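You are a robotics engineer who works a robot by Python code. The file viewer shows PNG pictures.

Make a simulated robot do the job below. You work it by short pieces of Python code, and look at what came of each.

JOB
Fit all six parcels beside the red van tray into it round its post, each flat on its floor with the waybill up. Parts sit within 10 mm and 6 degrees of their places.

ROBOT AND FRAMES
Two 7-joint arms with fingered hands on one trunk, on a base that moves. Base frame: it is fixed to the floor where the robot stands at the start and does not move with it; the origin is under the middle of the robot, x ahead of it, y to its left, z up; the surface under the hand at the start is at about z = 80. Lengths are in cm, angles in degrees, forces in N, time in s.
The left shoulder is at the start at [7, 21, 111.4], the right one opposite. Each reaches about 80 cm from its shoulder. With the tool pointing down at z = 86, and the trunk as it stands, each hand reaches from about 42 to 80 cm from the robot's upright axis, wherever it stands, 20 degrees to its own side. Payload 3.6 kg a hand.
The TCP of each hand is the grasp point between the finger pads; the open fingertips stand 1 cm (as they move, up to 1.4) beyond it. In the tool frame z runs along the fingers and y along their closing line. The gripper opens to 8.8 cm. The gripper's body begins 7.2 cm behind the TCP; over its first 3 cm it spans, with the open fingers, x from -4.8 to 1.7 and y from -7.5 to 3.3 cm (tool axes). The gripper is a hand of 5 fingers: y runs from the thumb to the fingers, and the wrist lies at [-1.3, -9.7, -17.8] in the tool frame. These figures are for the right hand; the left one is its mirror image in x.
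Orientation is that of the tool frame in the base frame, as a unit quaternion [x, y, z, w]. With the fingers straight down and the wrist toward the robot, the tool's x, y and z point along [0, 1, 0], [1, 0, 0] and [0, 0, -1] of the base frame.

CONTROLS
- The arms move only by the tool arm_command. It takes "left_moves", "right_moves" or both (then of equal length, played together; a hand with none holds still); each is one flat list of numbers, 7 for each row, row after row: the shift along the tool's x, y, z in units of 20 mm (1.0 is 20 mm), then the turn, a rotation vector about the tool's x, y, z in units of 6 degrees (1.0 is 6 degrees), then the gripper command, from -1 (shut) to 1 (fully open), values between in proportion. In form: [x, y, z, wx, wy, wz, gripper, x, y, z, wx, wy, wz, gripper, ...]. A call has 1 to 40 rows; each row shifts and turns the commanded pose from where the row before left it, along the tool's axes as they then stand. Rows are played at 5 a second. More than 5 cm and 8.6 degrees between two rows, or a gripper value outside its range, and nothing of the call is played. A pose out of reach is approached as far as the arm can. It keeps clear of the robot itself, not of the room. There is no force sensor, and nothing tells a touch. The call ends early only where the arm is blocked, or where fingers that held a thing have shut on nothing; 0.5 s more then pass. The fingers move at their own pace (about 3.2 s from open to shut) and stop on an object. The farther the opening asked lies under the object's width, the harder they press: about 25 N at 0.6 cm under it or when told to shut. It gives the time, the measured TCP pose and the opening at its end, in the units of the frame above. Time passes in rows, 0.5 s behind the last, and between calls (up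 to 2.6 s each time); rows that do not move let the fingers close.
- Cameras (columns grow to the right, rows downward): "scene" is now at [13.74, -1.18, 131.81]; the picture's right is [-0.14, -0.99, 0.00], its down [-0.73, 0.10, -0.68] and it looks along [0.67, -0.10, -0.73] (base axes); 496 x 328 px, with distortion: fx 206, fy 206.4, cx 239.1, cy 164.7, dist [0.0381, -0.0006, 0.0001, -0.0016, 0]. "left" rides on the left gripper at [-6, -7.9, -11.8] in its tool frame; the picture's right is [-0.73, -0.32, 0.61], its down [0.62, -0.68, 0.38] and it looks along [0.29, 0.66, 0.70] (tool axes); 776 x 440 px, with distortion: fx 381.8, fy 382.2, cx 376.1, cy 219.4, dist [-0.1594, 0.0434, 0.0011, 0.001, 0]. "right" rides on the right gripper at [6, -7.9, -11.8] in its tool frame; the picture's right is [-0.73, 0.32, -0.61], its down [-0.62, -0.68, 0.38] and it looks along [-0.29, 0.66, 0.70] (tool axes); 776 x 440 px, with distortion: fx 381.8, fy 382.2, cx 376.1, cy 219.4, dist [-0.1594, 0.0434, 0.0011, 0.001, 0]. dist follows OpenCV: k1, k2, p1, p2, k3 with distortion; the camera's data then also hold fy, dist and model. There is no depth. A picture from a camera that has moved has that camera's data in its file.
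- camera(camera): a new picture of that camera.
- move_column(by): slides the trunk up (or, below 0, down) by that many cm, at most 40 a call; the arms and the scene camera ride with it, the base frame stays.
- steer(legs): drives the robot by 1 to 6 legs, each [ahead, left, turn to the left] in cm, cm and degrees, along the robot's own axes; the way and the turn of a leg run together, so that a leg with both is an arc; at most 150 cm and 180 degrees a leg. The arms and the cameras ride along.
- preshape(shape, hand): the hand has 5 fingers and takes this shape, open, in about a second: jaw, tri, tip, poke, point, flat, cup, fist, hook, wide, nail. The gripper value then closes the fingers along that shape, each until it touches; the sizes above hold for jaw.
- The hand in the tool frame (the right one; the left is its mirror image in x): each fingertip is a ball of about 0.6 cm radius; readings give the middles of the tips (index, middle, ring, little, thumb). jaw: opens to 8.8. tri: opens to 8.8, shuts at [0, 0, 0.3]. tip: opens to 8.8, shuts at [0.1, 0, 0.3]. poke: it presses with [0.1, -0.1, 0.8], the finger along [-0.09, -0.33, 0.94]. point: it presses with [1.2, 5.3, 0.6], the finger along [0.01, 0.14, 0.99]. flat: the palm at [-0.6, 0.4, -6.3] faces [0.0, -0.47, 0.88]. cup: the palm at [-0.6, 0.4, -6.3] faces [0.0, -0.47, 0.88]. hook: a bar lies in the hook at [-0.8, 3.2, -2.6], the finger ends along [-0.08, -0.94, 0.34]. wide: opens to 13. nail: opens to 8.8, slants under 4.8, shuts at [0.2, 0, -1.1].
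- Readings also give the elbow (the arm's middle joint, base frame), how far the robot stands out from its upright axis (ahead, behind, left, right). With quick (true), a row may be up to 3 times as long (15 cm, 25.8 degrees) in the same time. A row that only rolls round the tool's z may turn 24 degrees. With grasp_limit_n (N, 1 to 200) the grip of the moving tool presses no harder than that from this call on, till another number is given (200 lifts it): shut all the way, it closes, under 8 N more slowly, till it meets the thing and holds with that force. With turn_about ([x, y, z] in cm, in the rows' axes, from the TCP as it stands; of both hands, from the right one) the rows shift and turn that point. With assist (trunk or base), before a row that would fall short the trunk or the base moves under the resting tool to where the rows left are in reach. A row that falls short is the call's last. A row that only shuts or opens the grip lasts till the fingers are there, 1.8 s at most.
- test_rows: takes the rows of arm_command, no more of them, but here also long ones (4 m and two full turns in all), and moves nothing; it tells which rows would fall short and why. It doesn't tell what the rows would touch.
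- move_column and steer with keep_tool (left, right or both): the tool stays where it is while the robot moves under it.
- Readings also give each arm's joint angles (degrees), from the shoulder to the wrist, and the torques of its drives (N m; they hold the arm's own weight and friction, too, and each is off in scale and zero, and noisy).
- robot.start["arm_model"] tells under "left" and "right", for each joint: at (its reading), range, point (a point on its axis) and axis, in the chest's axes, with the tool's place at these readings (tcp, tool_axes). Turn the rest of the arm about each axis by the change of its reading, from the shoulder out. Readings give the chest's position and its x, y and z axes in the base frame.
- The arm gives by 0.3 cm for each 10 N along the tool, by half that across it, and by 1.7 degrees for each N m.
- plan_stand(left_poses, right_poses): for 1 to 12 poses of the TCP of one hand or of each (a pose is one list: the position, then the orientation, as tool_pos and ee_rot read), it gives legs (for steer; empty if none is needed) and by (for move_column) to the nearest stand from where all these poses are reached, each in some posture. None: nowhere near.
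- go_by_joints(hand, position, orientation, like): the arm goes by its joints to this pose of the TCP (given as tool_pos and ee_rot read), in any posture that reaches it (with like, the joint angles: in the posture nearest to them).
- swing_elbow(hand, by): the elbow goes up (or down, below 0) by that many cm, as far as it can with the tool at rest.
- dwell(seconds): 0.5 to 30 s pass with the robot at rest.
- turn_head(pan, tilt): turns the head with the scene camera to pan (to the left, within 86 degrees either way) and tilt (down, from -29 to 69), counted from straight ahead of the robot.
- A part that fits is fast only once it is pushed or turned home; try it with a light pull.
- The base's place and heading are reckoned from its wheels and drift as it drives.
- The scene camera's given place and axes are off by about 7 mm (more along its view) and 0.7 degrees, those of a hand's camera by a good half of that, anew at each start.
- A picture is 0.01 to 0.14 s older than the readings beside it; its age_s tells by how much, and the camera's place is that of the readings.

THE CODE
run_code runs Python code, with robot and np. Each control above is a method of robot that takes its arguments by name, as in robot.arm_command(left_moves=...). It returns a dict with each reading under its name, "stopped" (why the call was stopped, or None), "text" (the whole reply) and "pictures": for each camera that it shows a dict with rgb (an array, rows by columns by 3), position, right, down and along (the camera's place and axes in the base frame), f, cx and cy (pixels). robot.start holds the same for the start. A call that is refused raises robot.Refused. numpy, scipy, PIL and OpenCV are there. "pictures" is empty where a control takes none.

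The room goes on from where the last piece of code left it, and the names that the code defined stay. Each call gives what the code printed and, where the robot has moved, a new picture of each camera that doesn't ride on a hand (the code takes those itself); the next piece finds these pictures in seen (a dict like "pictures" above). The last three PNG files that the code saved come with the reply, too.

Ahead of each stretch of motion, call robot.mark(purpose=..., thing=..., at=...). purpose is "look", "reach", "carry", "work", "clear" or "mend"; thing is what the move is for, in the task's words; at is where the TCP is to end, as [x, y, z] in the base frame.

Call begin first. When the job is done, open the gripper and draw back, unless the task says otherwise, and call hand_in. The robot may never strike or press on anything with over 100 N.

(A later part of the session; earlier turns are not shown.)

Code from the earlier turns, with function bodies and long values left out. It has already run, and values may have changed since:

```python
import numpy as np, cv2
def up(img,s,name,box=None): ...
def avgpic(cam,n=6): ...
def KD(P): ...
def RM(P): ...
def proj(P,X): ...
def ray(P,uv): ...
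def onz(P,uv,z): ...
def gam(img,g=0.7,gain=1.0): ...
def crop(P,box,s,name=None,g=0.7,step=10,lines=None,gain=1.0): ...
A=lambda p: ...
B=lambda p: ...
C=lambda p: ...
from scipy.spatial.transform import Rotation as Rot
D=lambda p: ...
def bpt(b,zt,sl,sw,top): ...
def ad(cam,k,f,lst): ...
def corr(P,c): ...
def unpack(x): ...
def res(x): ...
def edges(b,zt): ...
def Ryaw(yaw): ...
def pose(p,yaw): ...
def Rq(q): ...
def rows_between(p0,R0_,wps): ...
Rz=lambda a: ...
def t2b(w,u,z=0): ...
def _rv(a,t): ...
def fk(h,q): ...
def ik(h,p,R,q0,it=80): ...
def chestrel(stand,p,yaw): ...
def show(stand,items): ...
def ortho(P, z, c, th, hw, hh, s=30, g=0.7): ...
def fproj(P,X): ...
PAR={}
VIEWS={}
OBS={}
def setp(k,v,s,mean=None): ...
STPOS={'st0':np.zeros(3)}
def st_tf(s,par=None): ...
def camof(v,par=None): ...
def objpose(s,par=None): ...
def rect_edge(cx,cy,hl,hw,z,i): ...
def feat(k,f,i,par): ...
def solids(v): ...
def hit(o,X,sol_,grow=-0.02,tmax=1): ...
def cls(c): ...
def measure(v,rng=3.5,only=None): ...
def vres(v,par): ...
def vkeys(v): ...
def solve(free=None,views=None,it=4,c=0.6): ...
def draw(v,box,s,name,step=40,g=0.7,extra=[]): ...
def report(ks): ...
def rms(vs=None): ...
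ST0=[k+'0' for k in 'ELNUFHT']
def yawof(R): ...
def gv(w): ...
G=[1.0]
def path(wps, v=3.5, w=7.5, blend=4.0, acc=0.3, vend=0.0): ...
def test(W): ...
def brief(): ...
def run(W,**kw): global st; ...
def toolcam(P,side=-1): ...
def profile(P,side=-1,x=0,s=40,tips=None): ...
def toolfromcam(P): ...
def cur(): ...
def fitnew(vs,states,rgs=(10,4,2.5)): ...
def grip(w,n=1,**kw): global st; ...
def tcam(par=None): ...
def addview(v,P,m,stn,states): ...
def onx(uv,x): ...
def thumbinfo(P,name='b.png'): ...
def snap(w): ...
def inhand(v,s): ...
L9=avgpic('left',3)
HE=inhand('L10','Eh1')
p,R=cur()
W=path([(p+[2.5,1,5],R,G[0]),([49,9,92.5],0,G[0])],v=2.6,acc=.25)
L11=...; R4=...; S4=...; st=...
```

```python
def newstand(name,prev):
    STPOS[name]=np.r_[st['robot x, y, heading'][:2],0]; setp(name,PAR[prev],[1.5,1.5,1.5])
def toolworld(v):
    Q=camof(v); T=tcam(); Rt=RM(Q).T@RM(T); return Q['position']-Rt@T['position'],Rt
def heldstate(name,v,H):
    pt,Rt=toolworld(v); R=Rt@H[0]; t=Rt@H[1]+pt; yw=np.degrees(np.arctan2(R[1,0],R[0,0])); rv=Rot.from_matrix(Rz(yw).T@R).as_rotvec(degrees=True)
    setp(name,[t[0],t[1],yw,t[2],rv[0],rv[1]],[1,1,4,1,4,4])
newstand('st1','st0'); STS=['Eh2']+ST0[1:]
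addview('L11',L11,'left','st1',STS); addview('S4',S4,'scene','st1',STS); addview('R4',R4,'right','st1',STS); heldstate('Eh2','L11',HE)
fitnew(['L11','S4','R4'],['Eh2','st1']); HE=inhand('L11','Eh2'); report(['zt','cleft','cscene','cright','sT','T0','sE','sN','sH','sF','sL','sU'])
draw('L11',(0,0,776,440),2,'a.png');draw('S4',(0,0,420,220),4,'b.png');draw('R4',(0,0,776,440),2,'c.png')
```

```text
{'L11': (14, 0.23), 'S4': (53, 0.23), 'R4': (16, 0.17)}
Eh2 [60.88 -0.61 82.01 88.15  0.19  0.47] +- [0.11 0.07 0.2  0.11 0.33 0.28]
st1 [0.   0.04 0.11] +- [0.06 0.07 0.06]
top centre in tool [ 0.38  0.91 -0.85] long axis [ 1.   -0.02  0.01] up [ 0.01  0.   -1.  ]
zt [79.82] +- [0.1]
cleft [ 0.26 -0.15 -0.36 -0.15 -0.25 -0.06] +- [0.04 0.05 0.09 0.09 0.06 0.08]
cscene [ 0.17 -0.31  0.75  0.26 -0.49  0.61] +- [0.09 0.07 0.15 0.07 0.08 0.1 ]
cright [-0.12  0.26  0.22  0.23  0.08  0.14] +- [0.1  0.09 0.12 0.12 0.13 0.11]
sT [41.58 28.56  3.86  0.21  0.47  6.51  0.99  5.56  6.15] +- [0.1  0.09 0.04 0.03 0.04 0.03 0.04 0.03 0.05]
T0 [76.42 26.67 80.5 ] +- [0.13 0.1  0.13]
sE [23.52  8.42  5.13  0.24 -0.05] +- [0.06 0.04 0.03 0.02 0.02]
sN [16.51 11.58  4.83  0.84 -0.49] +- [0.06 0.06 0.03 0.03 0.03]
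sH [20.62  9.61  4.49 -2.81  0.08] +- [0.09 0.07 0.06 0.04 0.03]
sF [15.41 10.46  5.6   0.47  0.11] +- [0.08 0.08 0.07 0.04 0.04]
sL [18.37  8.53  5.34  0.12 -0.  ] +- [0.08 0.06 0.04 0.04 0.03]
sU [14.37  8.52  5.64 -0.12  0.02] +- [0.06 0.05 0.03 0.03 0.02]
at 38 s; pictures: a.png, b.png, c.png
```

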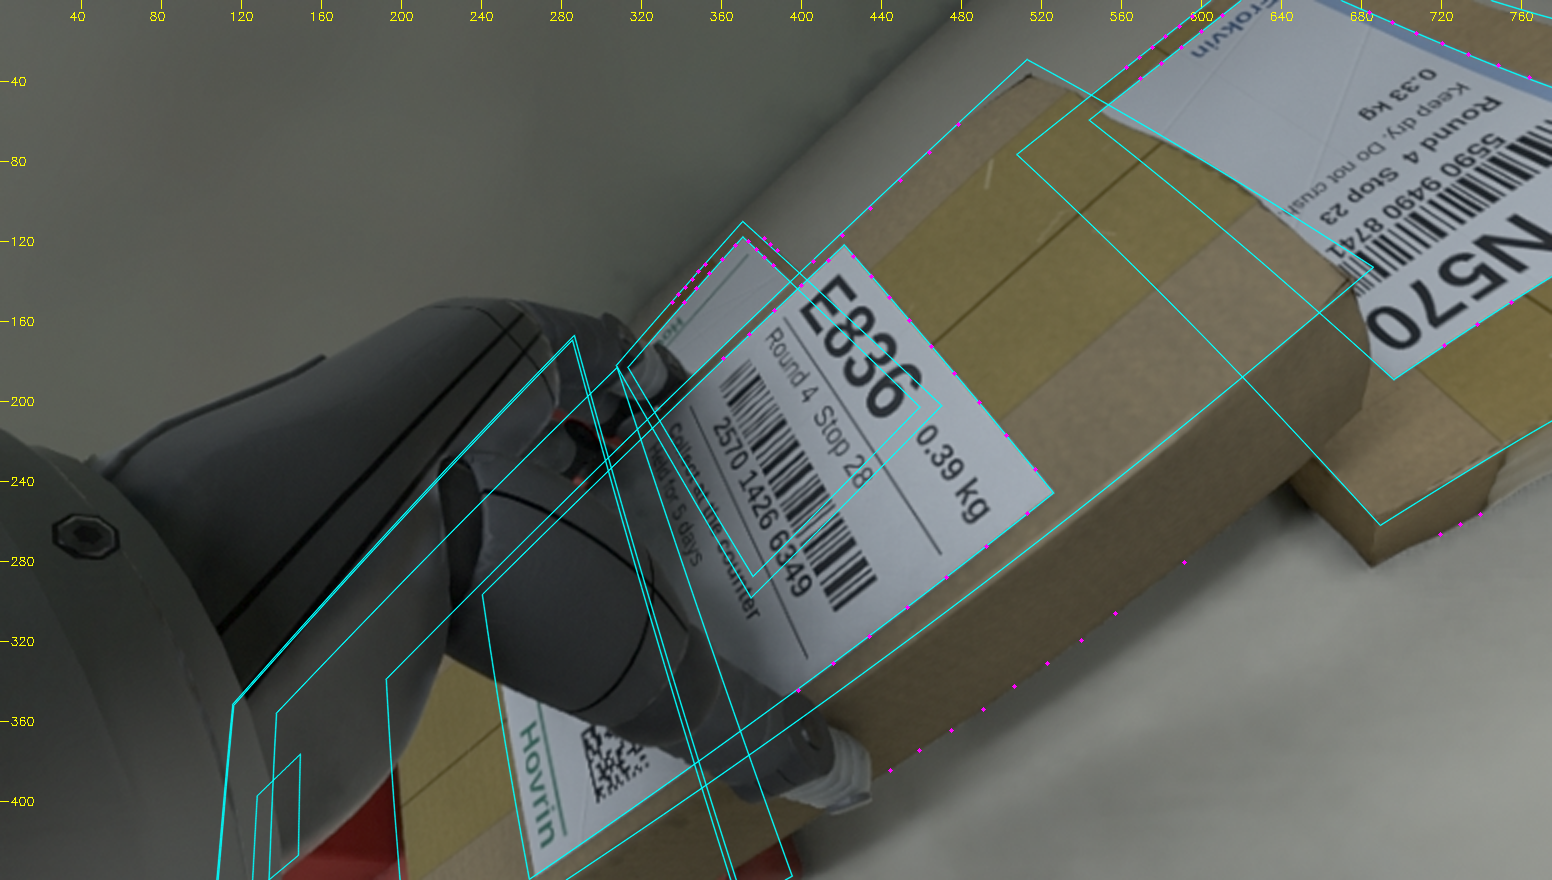

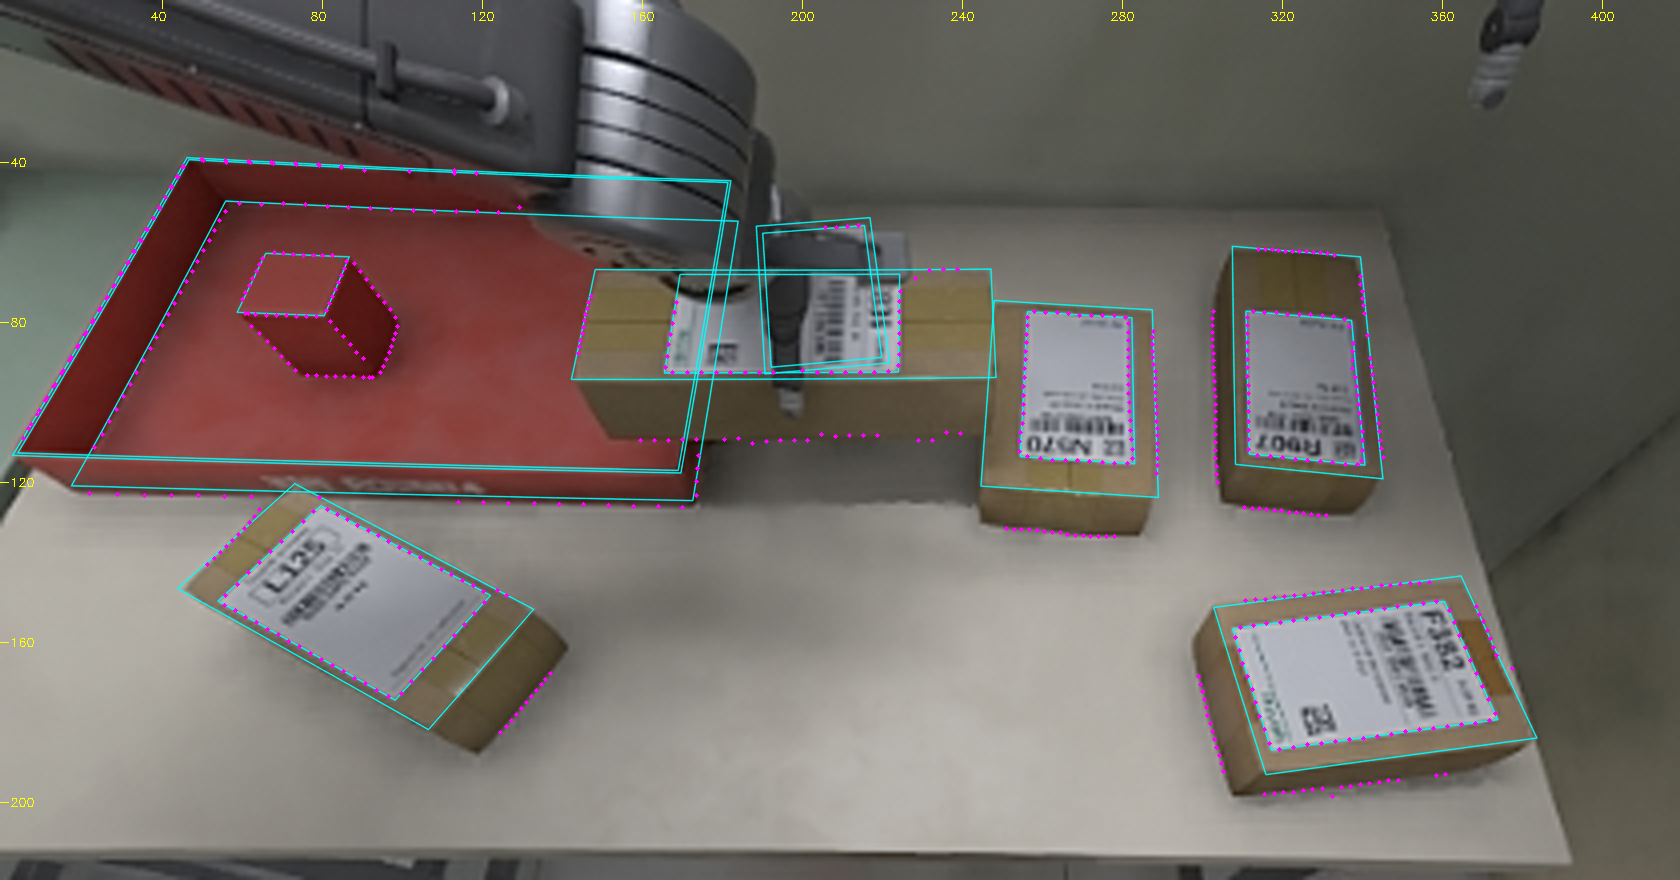

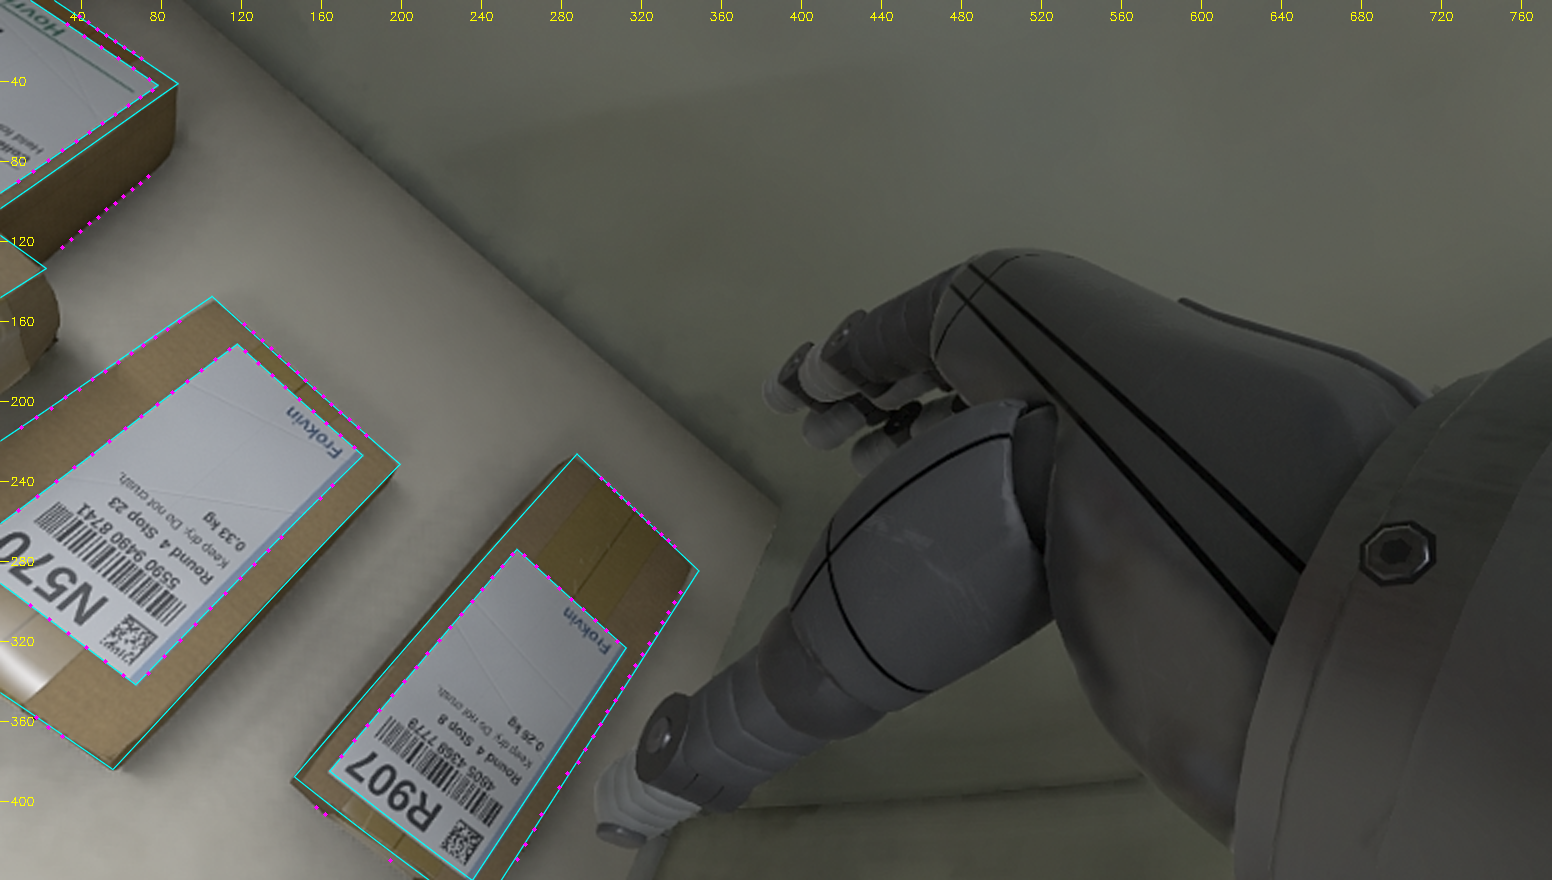

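```python
STN='st1'; TS='T0'
NAME={'E':'parcel E836','L':'parcel L125','N':'parcel N570','H':'parcel R907','U':'parcel U644','F':'parcel F382'}
def w2r(p,R=None):
    Rs,t=st_tf(STN); return Rs.T@(np.array(p)-t),(None if R is None else Rs.T@R)
def traypt(a,b,h=0):
    R,t=objpose(TS); return R@np.array([20.5-a,14-b,PAR['sT'][4]+h])+t
def intray(s):
    R,t=objpose(TS); Ro,to=objpose(s); d=PAR['s'+s[0]]; c=R.T@(to-t)
    cs=np.array([R.T@(Ro@[i*d[0]/2,j*d[1]/2,0]+to-t) for i in(-1,1) for j in(-1,1)])
    ab=np.c_[20.5-cs[:,0],14-cs[:,1],cs[:,2]-PAR['sT'][4]]
    print(s,'centre a,b,h %.2f %.2f %.2f'%(20.5-c[0],14-c[1],c[2]-PAR['sT'][4]),'yaw %.2f'%(PAR[s][2]-PAR[TS][2]),'a',np.sort(ab[:,0]),'b',np.sort(ab[:,1]),'h',ab[:,2])
def toolfor(H,a,b,h,rot):
    Ro=Rz(PAR[TS][2]+rot); Rt=Ro@H[0].T; return w2r(traypt(a,b,h)-Rt@H[1],Rt)
pT,RT=toolfor(HE,28.95,23.45,4.3,0); p,R=cur(); print(pT,yawof(RT))
W=path([(pT+[-.3,-.3,3.6],RT,G[0]),(pT,RT,G[0])],v=3.0,acc=.22,blend=3)
robot.mark(purpose='carry',thing=NAME['E'],at=[float(x) for x in pT-[0,0,4.2]])
if test(W+[(pT-[0,0,4.3],RT,0)]):
    run(W); print(st['left_fingertips']); robot.camera(camera='left')
    L12=avgpic('left',3); S5=avgpic('scene',6); STS=['Eh3']+ST0[1:]
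    addview('L12',L12,'left','st1',STS); addview('S5',S5,'scene','st1',STS); heldstate('Eh3','L12',HE)
    fitnew(['L12','S5'],['Eh3']); HE=inhand('L12','Eh3'); intray('Eh3'); report(['sT','T0','vL12','vS5'])
    draw('L12',(0,0,776,440),2,'a.png');draw('S5',(0,0,260,140),6,'b.png'); crop(L12,(400,0,776,440),3,'c.png',step=20)
```

```text
[83.42 16.41 88.86] -10.903076747760238
16 rows: every row is in reach
t 41.9 stop None pos [83.43 16.59 88.98] yaw -11.07 tilt [0.14 0.72] w 8.97 q [100.0, 39.2, -119.0, 64.2, 88.8, -39.4, 29.4] chest [10.22, -1.53, 111.46]
[[-0.46, 5.53, -0.11], [0.96, 5.45, -0.07], [2.3, 5.41, -0.06], [3.65, 4.72, -1.67], [0.03, -4.15, 0.32]]
{'L12': (6, 0.1), 'S5': (60, 0.22)}
Eh3 [84.3  16.77 80.   84.57  0.02  1.75] +- [0.11 0.09 0.2  0.1  0.25 0.17]
top centre in tool [ 0.39  0.91 -0.76] long axis [ 1.   -0.02  0.04] up [ 0.04 -0.   -1.  ]
Eh3 centre a,b,h 28.99 23.39 4.29 yaw -0.50 a [17.2  17.27 40.7  40.78] b [19.08 19.28 27.5  27.71] h [4.65 4.65 3.93 3.93]
sT [41.61 28.58  3.87  0.2   0.46  6.51  0.98  5.57  6.15] +- [0.1  0.09 0.04 0.03 0.04 0.03 0.04 0.02 0.04]
T0 [76.44 26.7  80.5 ] +- [0.12 0.09 0.11]
vL12 [ 0.04  0.01  0.01  0.01 -0.04 -0.01] +- [0.05 0.05 0.06 0.09 0.09 0.09]
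vS5 [ 0.01  0.02 -0.01 -0.   -0.   -0.01] +- [0.04 0.04 0.03 0.05 0.05 0.05]
at 42 s; pictures: scene, a.png, b.png, c.png
```

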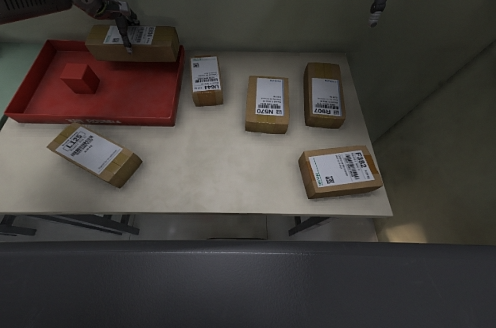

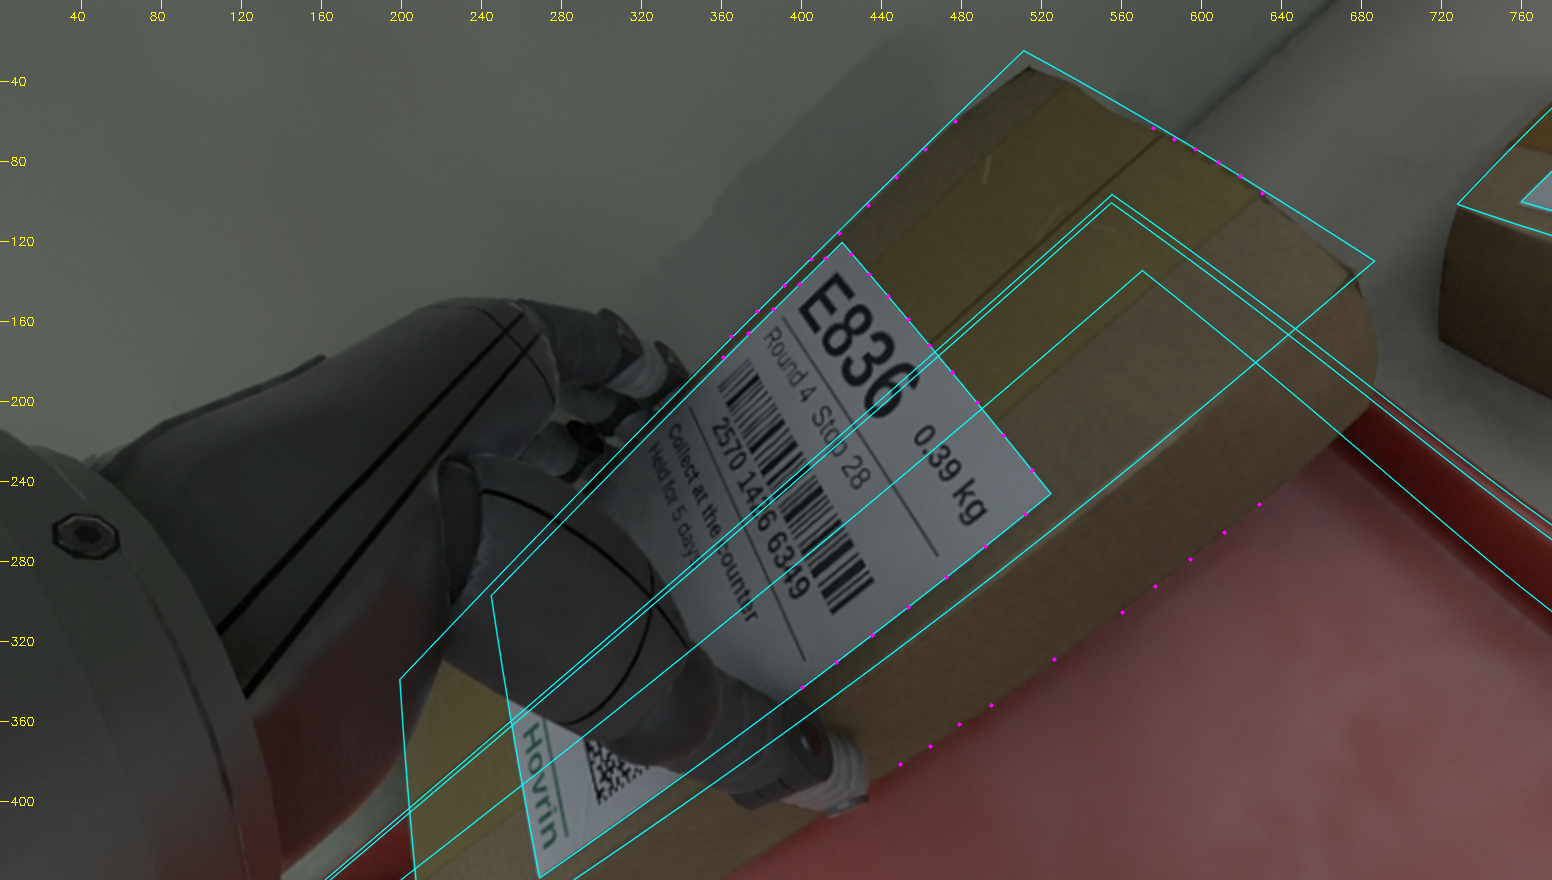

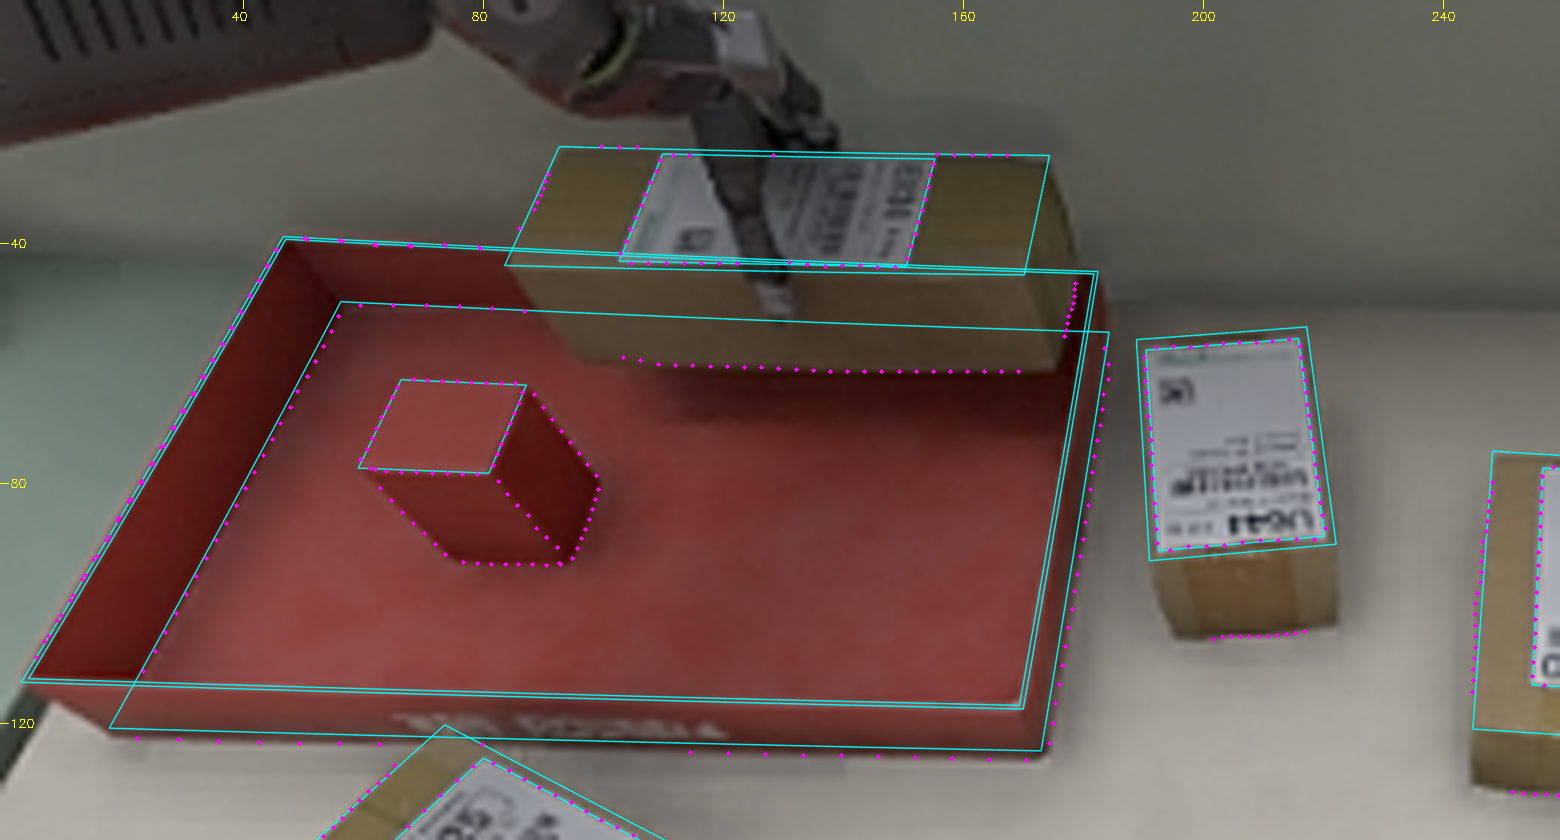

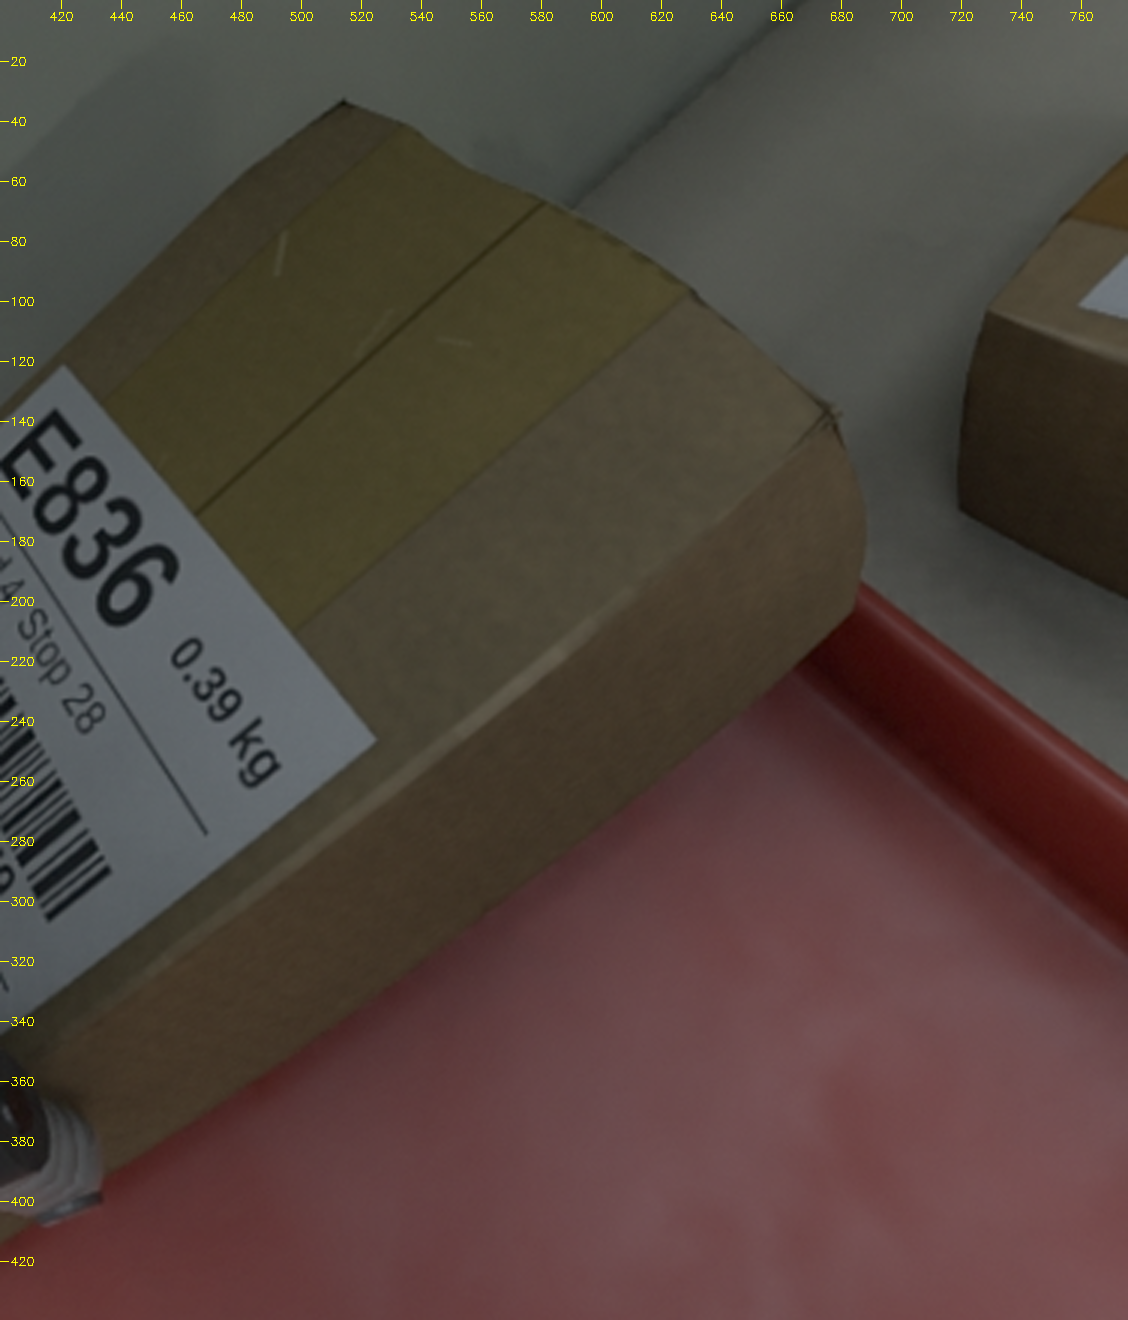

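```python
def placeW(H,seq,rot): return [(*toolfor(H,a,b,h,rot),G[0]) for a,b,h in seq]
W=placeW(HE,[(28.8,23.3,4.2),(28.65,23.2,3.9),(28.6,23.15,3.3),(28.6,23.15,2.6),(28.65,23.2,1.9),(28.75,23.3,1.3),(28.87,23.42,.8),(28.96,23.5,.4),(29,23.53,.15),(29,23.53,0.05)],0)
robot.mark(purpose='carry',thing=NAME['E'],at=[float(x) for x in W[-1][0]])
NV=[12]
def look(states,held=None,H=None,new=(),right=False,box=(0,0,260,140),rgs=(10,4,2.5)):
    NV[0]+=1; n=NV[0]; robot.camera(camera='left'); vs=['L%d'%n,'S%d'%n]
    addview(vs[0],avgpic('left',3),'left',STN,states); addview(vs[1],avgpic('scene',6),'scene',STN,states)
    if right: vs.append('R%d'%n); addview(vs[2],avgpic('right',3),'right',STN,states)
    if held: heldstate(held,vs[0],H)
    fitnew(vs,([held] if held else [])+list(new)+['v'+v for v in vs],rgs)
    draw(vs[0],(0,0,776,440),2,'a.png'); draw(vs[1],box,int(1600/(box[2]-box[0])),'b.png')
    return inhand(vs[0],held) if held else None
if test(W):
    run(W); print(st['left_fingertips'],st['left_joint torques'])
    HE=look(['Eh4']+ST0[1:],'Eh4',HE); intray('Eh4'); crop(VIEWS['L13']['P'],(400,0,776,440),3,'c.png',step=20,g=.55)
```

```text
10 rows: every row is in reach
t 44.4 stop None pos [83.5  16.24 84.71] yaw -10.60 tilt [0.64 2.33] w 9.01 q [95.4, 37.0, -120.0, 62.1, 83.8, -35.9, 33.8] chest [10.22, -1.53, 111.46]
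[[-0.46, 5.53, -0.11], [1.05, 5.37, 0.03], [2.3, 5.41, -0.06], [3.65, 4.72, -1.67], [0.03, -4.15, 0.32]] [17.11, -1.41, 5.82, -2.49, -0.12, 0.83, 0.07]
{'L13': (6, 0.13), 'S13': (59, 0.22)}
Eh4 [84.4  16.62 80.51 80.39 -0.29 -0.49] +- [0.12 0.09 0.2  0.1  0.28 0.2 ]
vL13 [ 0.02  0.03  0.01  0.01 -0.03 -0.01] +- [0.04 0.04 0.06 0.09 0.09 0.09]
vS13 [ 0.01  0.02 -0.01 -0.   -0.   -0.01] +- [0.04 0.04 0.03 0.05 0.05 0.04]
top centre in tool [ 0.39  0.9  -0.82] long axis [ 1.   -0.02  0.03] up [ 0.03 -0.   -1.  ]
Eh4 centre a,b,h 29.11 23.51 0.10 yaw 0.03 a [17.35 17.35 40.86 40.87] b [19.3  19.31 27.72 27.73] h [ 0.02 -0.02  0.22  0.18]
at 44 s; pictures: scene, a.png, b.png, c.png
```

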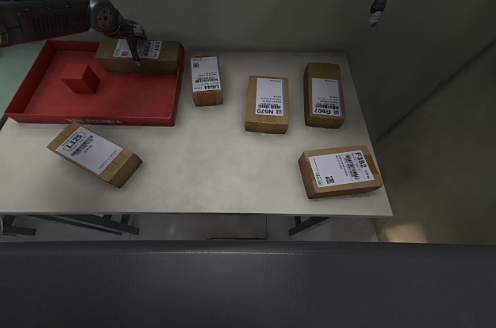

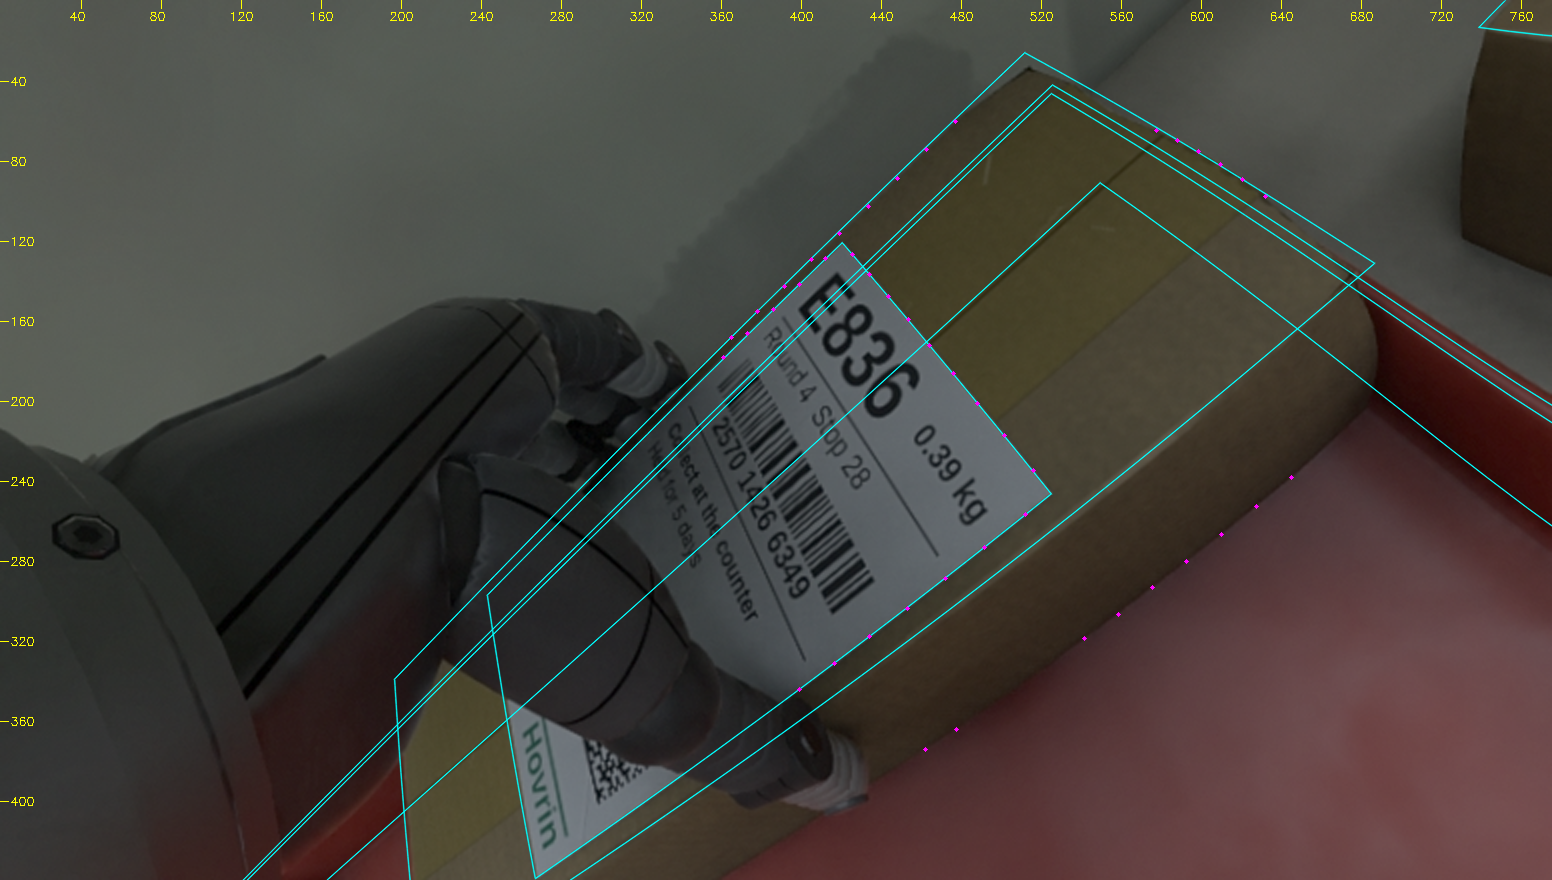

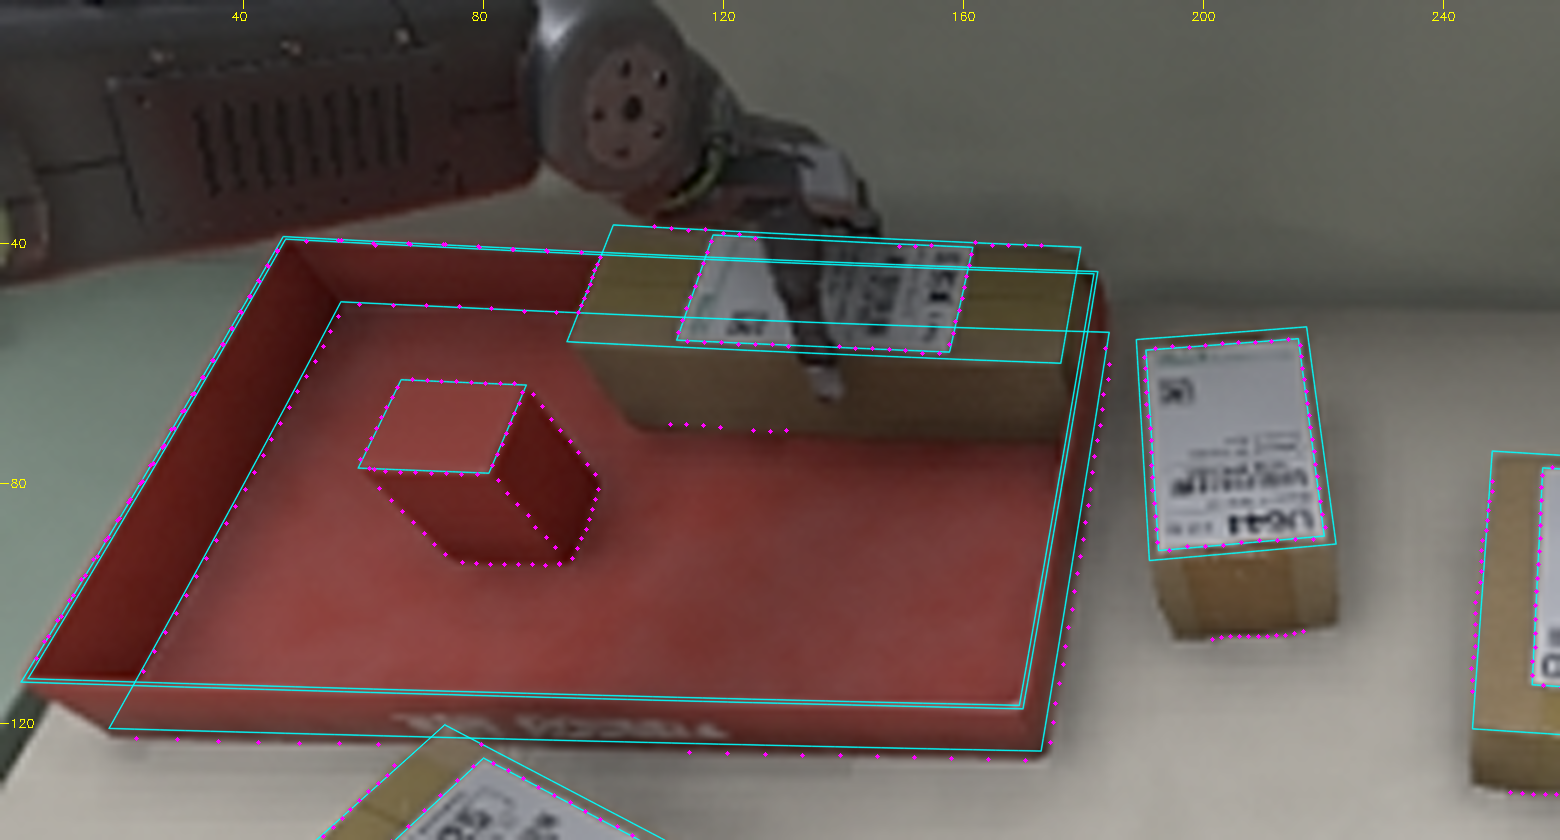

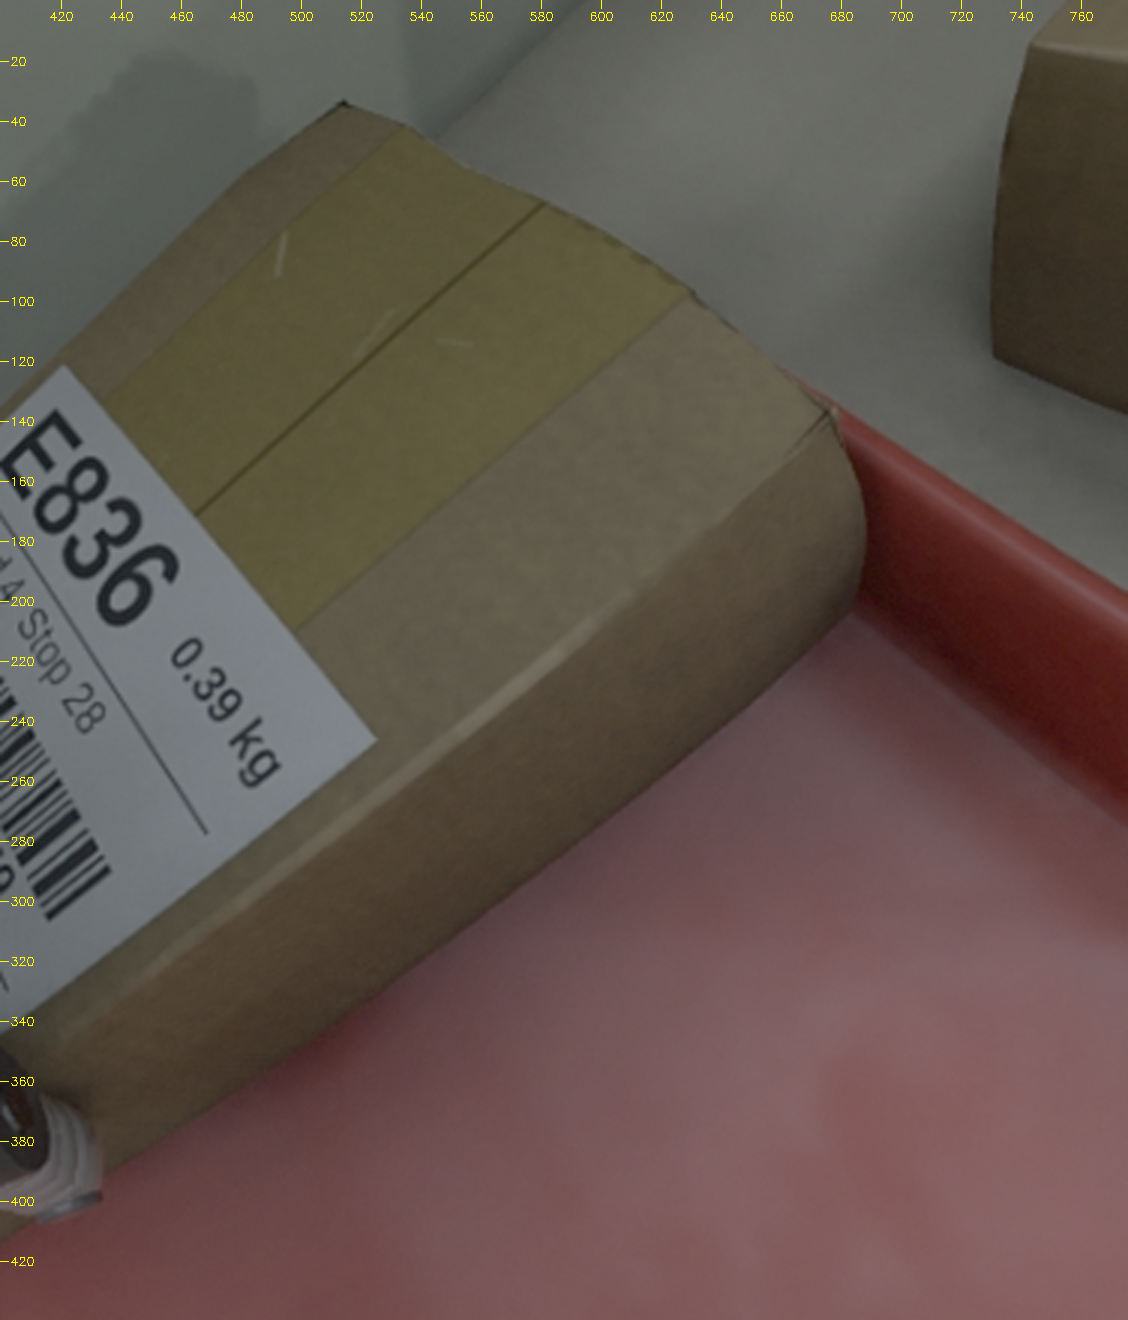

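```python
def graspfor(s,yaw_near,shift,depth,xo=0.4):
    yw=PAR[s][2]-90; yw+=180*round((yaw_near-yw)/180); R=Ryaw(yw)
    return w2r(np.r_[PAR[s][:2],PAR['zt'][0]+PAR['s'+s[0]][2]-depth]-xo*R[:,0]-shift*R[:,1],R)
gL,RL=graspfor('L0',-37,1.4,1.0); p,R=cur(); g0=G[0]; G[0]=gv(10.8)
W=path([(p+[-.3,0,6],R,gv(10.8)),(gL+[0,0,6],RL,gv(12.6)),(gL,RL,gv(12.6))],v=3.6,acc=.22,blend=3); G[0]=g0
print(gL,yawof(RL))
if test(W):
    robot.mark(purpose='clear',thing=NAME['E'],at=[float(x) for x in p+[0,0,5]])
    grip(10.8)
    robot.mark(purpose='reach',thing=NAME['L'],at=[float(x) for x in gL])
    run(W); print(st['left_fingertips'])
    setp('Et',PAR['Eh4'][:3],[1,1,3]); STS=['Et']+ST0[1:]
    look(STS,new=['Et'],box=(0,0,300,200)); intray('Et'); inhand('L%d'%NV[0],'L0')
```

```text
[49.84 27.15 84.16] -37.26289010131345
17 rows: every row is in reach
t 46.0 stop None pos [83.39 16.14 84.67] yaw -10.67 tilt [0.68 2.36] w 10.79 q [95.4, 37.0, -120.0, 62.2, 83.6, -35.8, 34.0] chest [10.19, -1.67, 111.51]
[[-0.51, 5.97, -0.43], [0.99, 6.03, -0.22], [2.31, 6.1, -0.62], [3.59, 5.76, -2.32], [-0.06, -6.01, -0.37]] [83.54, 16.24, 84.69] [15.16, -0.86, 4.28, -1.66, -0.07, 0.42, 0.08]
t 50.6 stop None pos [49.72 27.06 84.19] yaw -37.11 tilt [-0.13 -0.15] w 12.52 q [108.8, 110.1, -125.5, 132.9, 74.7, -44.4, -2.3] chest [10.04, -1.65, 111.42]
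[[-0.48, 6.94, -0.98], [0.94, 6.95, -0.84], [2.33, 6.89, -1.2], [3.83, 6.42, -3.05], [-0.06, -6.86, -1.11]]
{'L14': (14, 0.27), 'S14': (56, 0.21)}
Et [84.11 16.5  80.63] +- [0.1  0.08 0.23]
vL14 [-0.05  0.04 -0.09 -0.03  0.13  0.06] +- [0.04 0.05 0.04 0.07 0.06 0.07]
vS14 [ 0.01 -0.    0.   -0.    0.   -0.02] +- [0.04 0.04 0.03 0.05 0.04 0.04]
Et centre a,b,h 29.21 23.34 -0.00 yaw 0.12 a [17.46 17.47 40.95 40.96] b [19.1  19.15 27.53 27.57] h [-0. -0. -0. -0.]
top centre in tool [ 0.39  1.51 -0.92] long axis [ 1.  0. -0.] up [-0.  0. -1.]
at 51 s; pictures: scene, a.png, b.png
```

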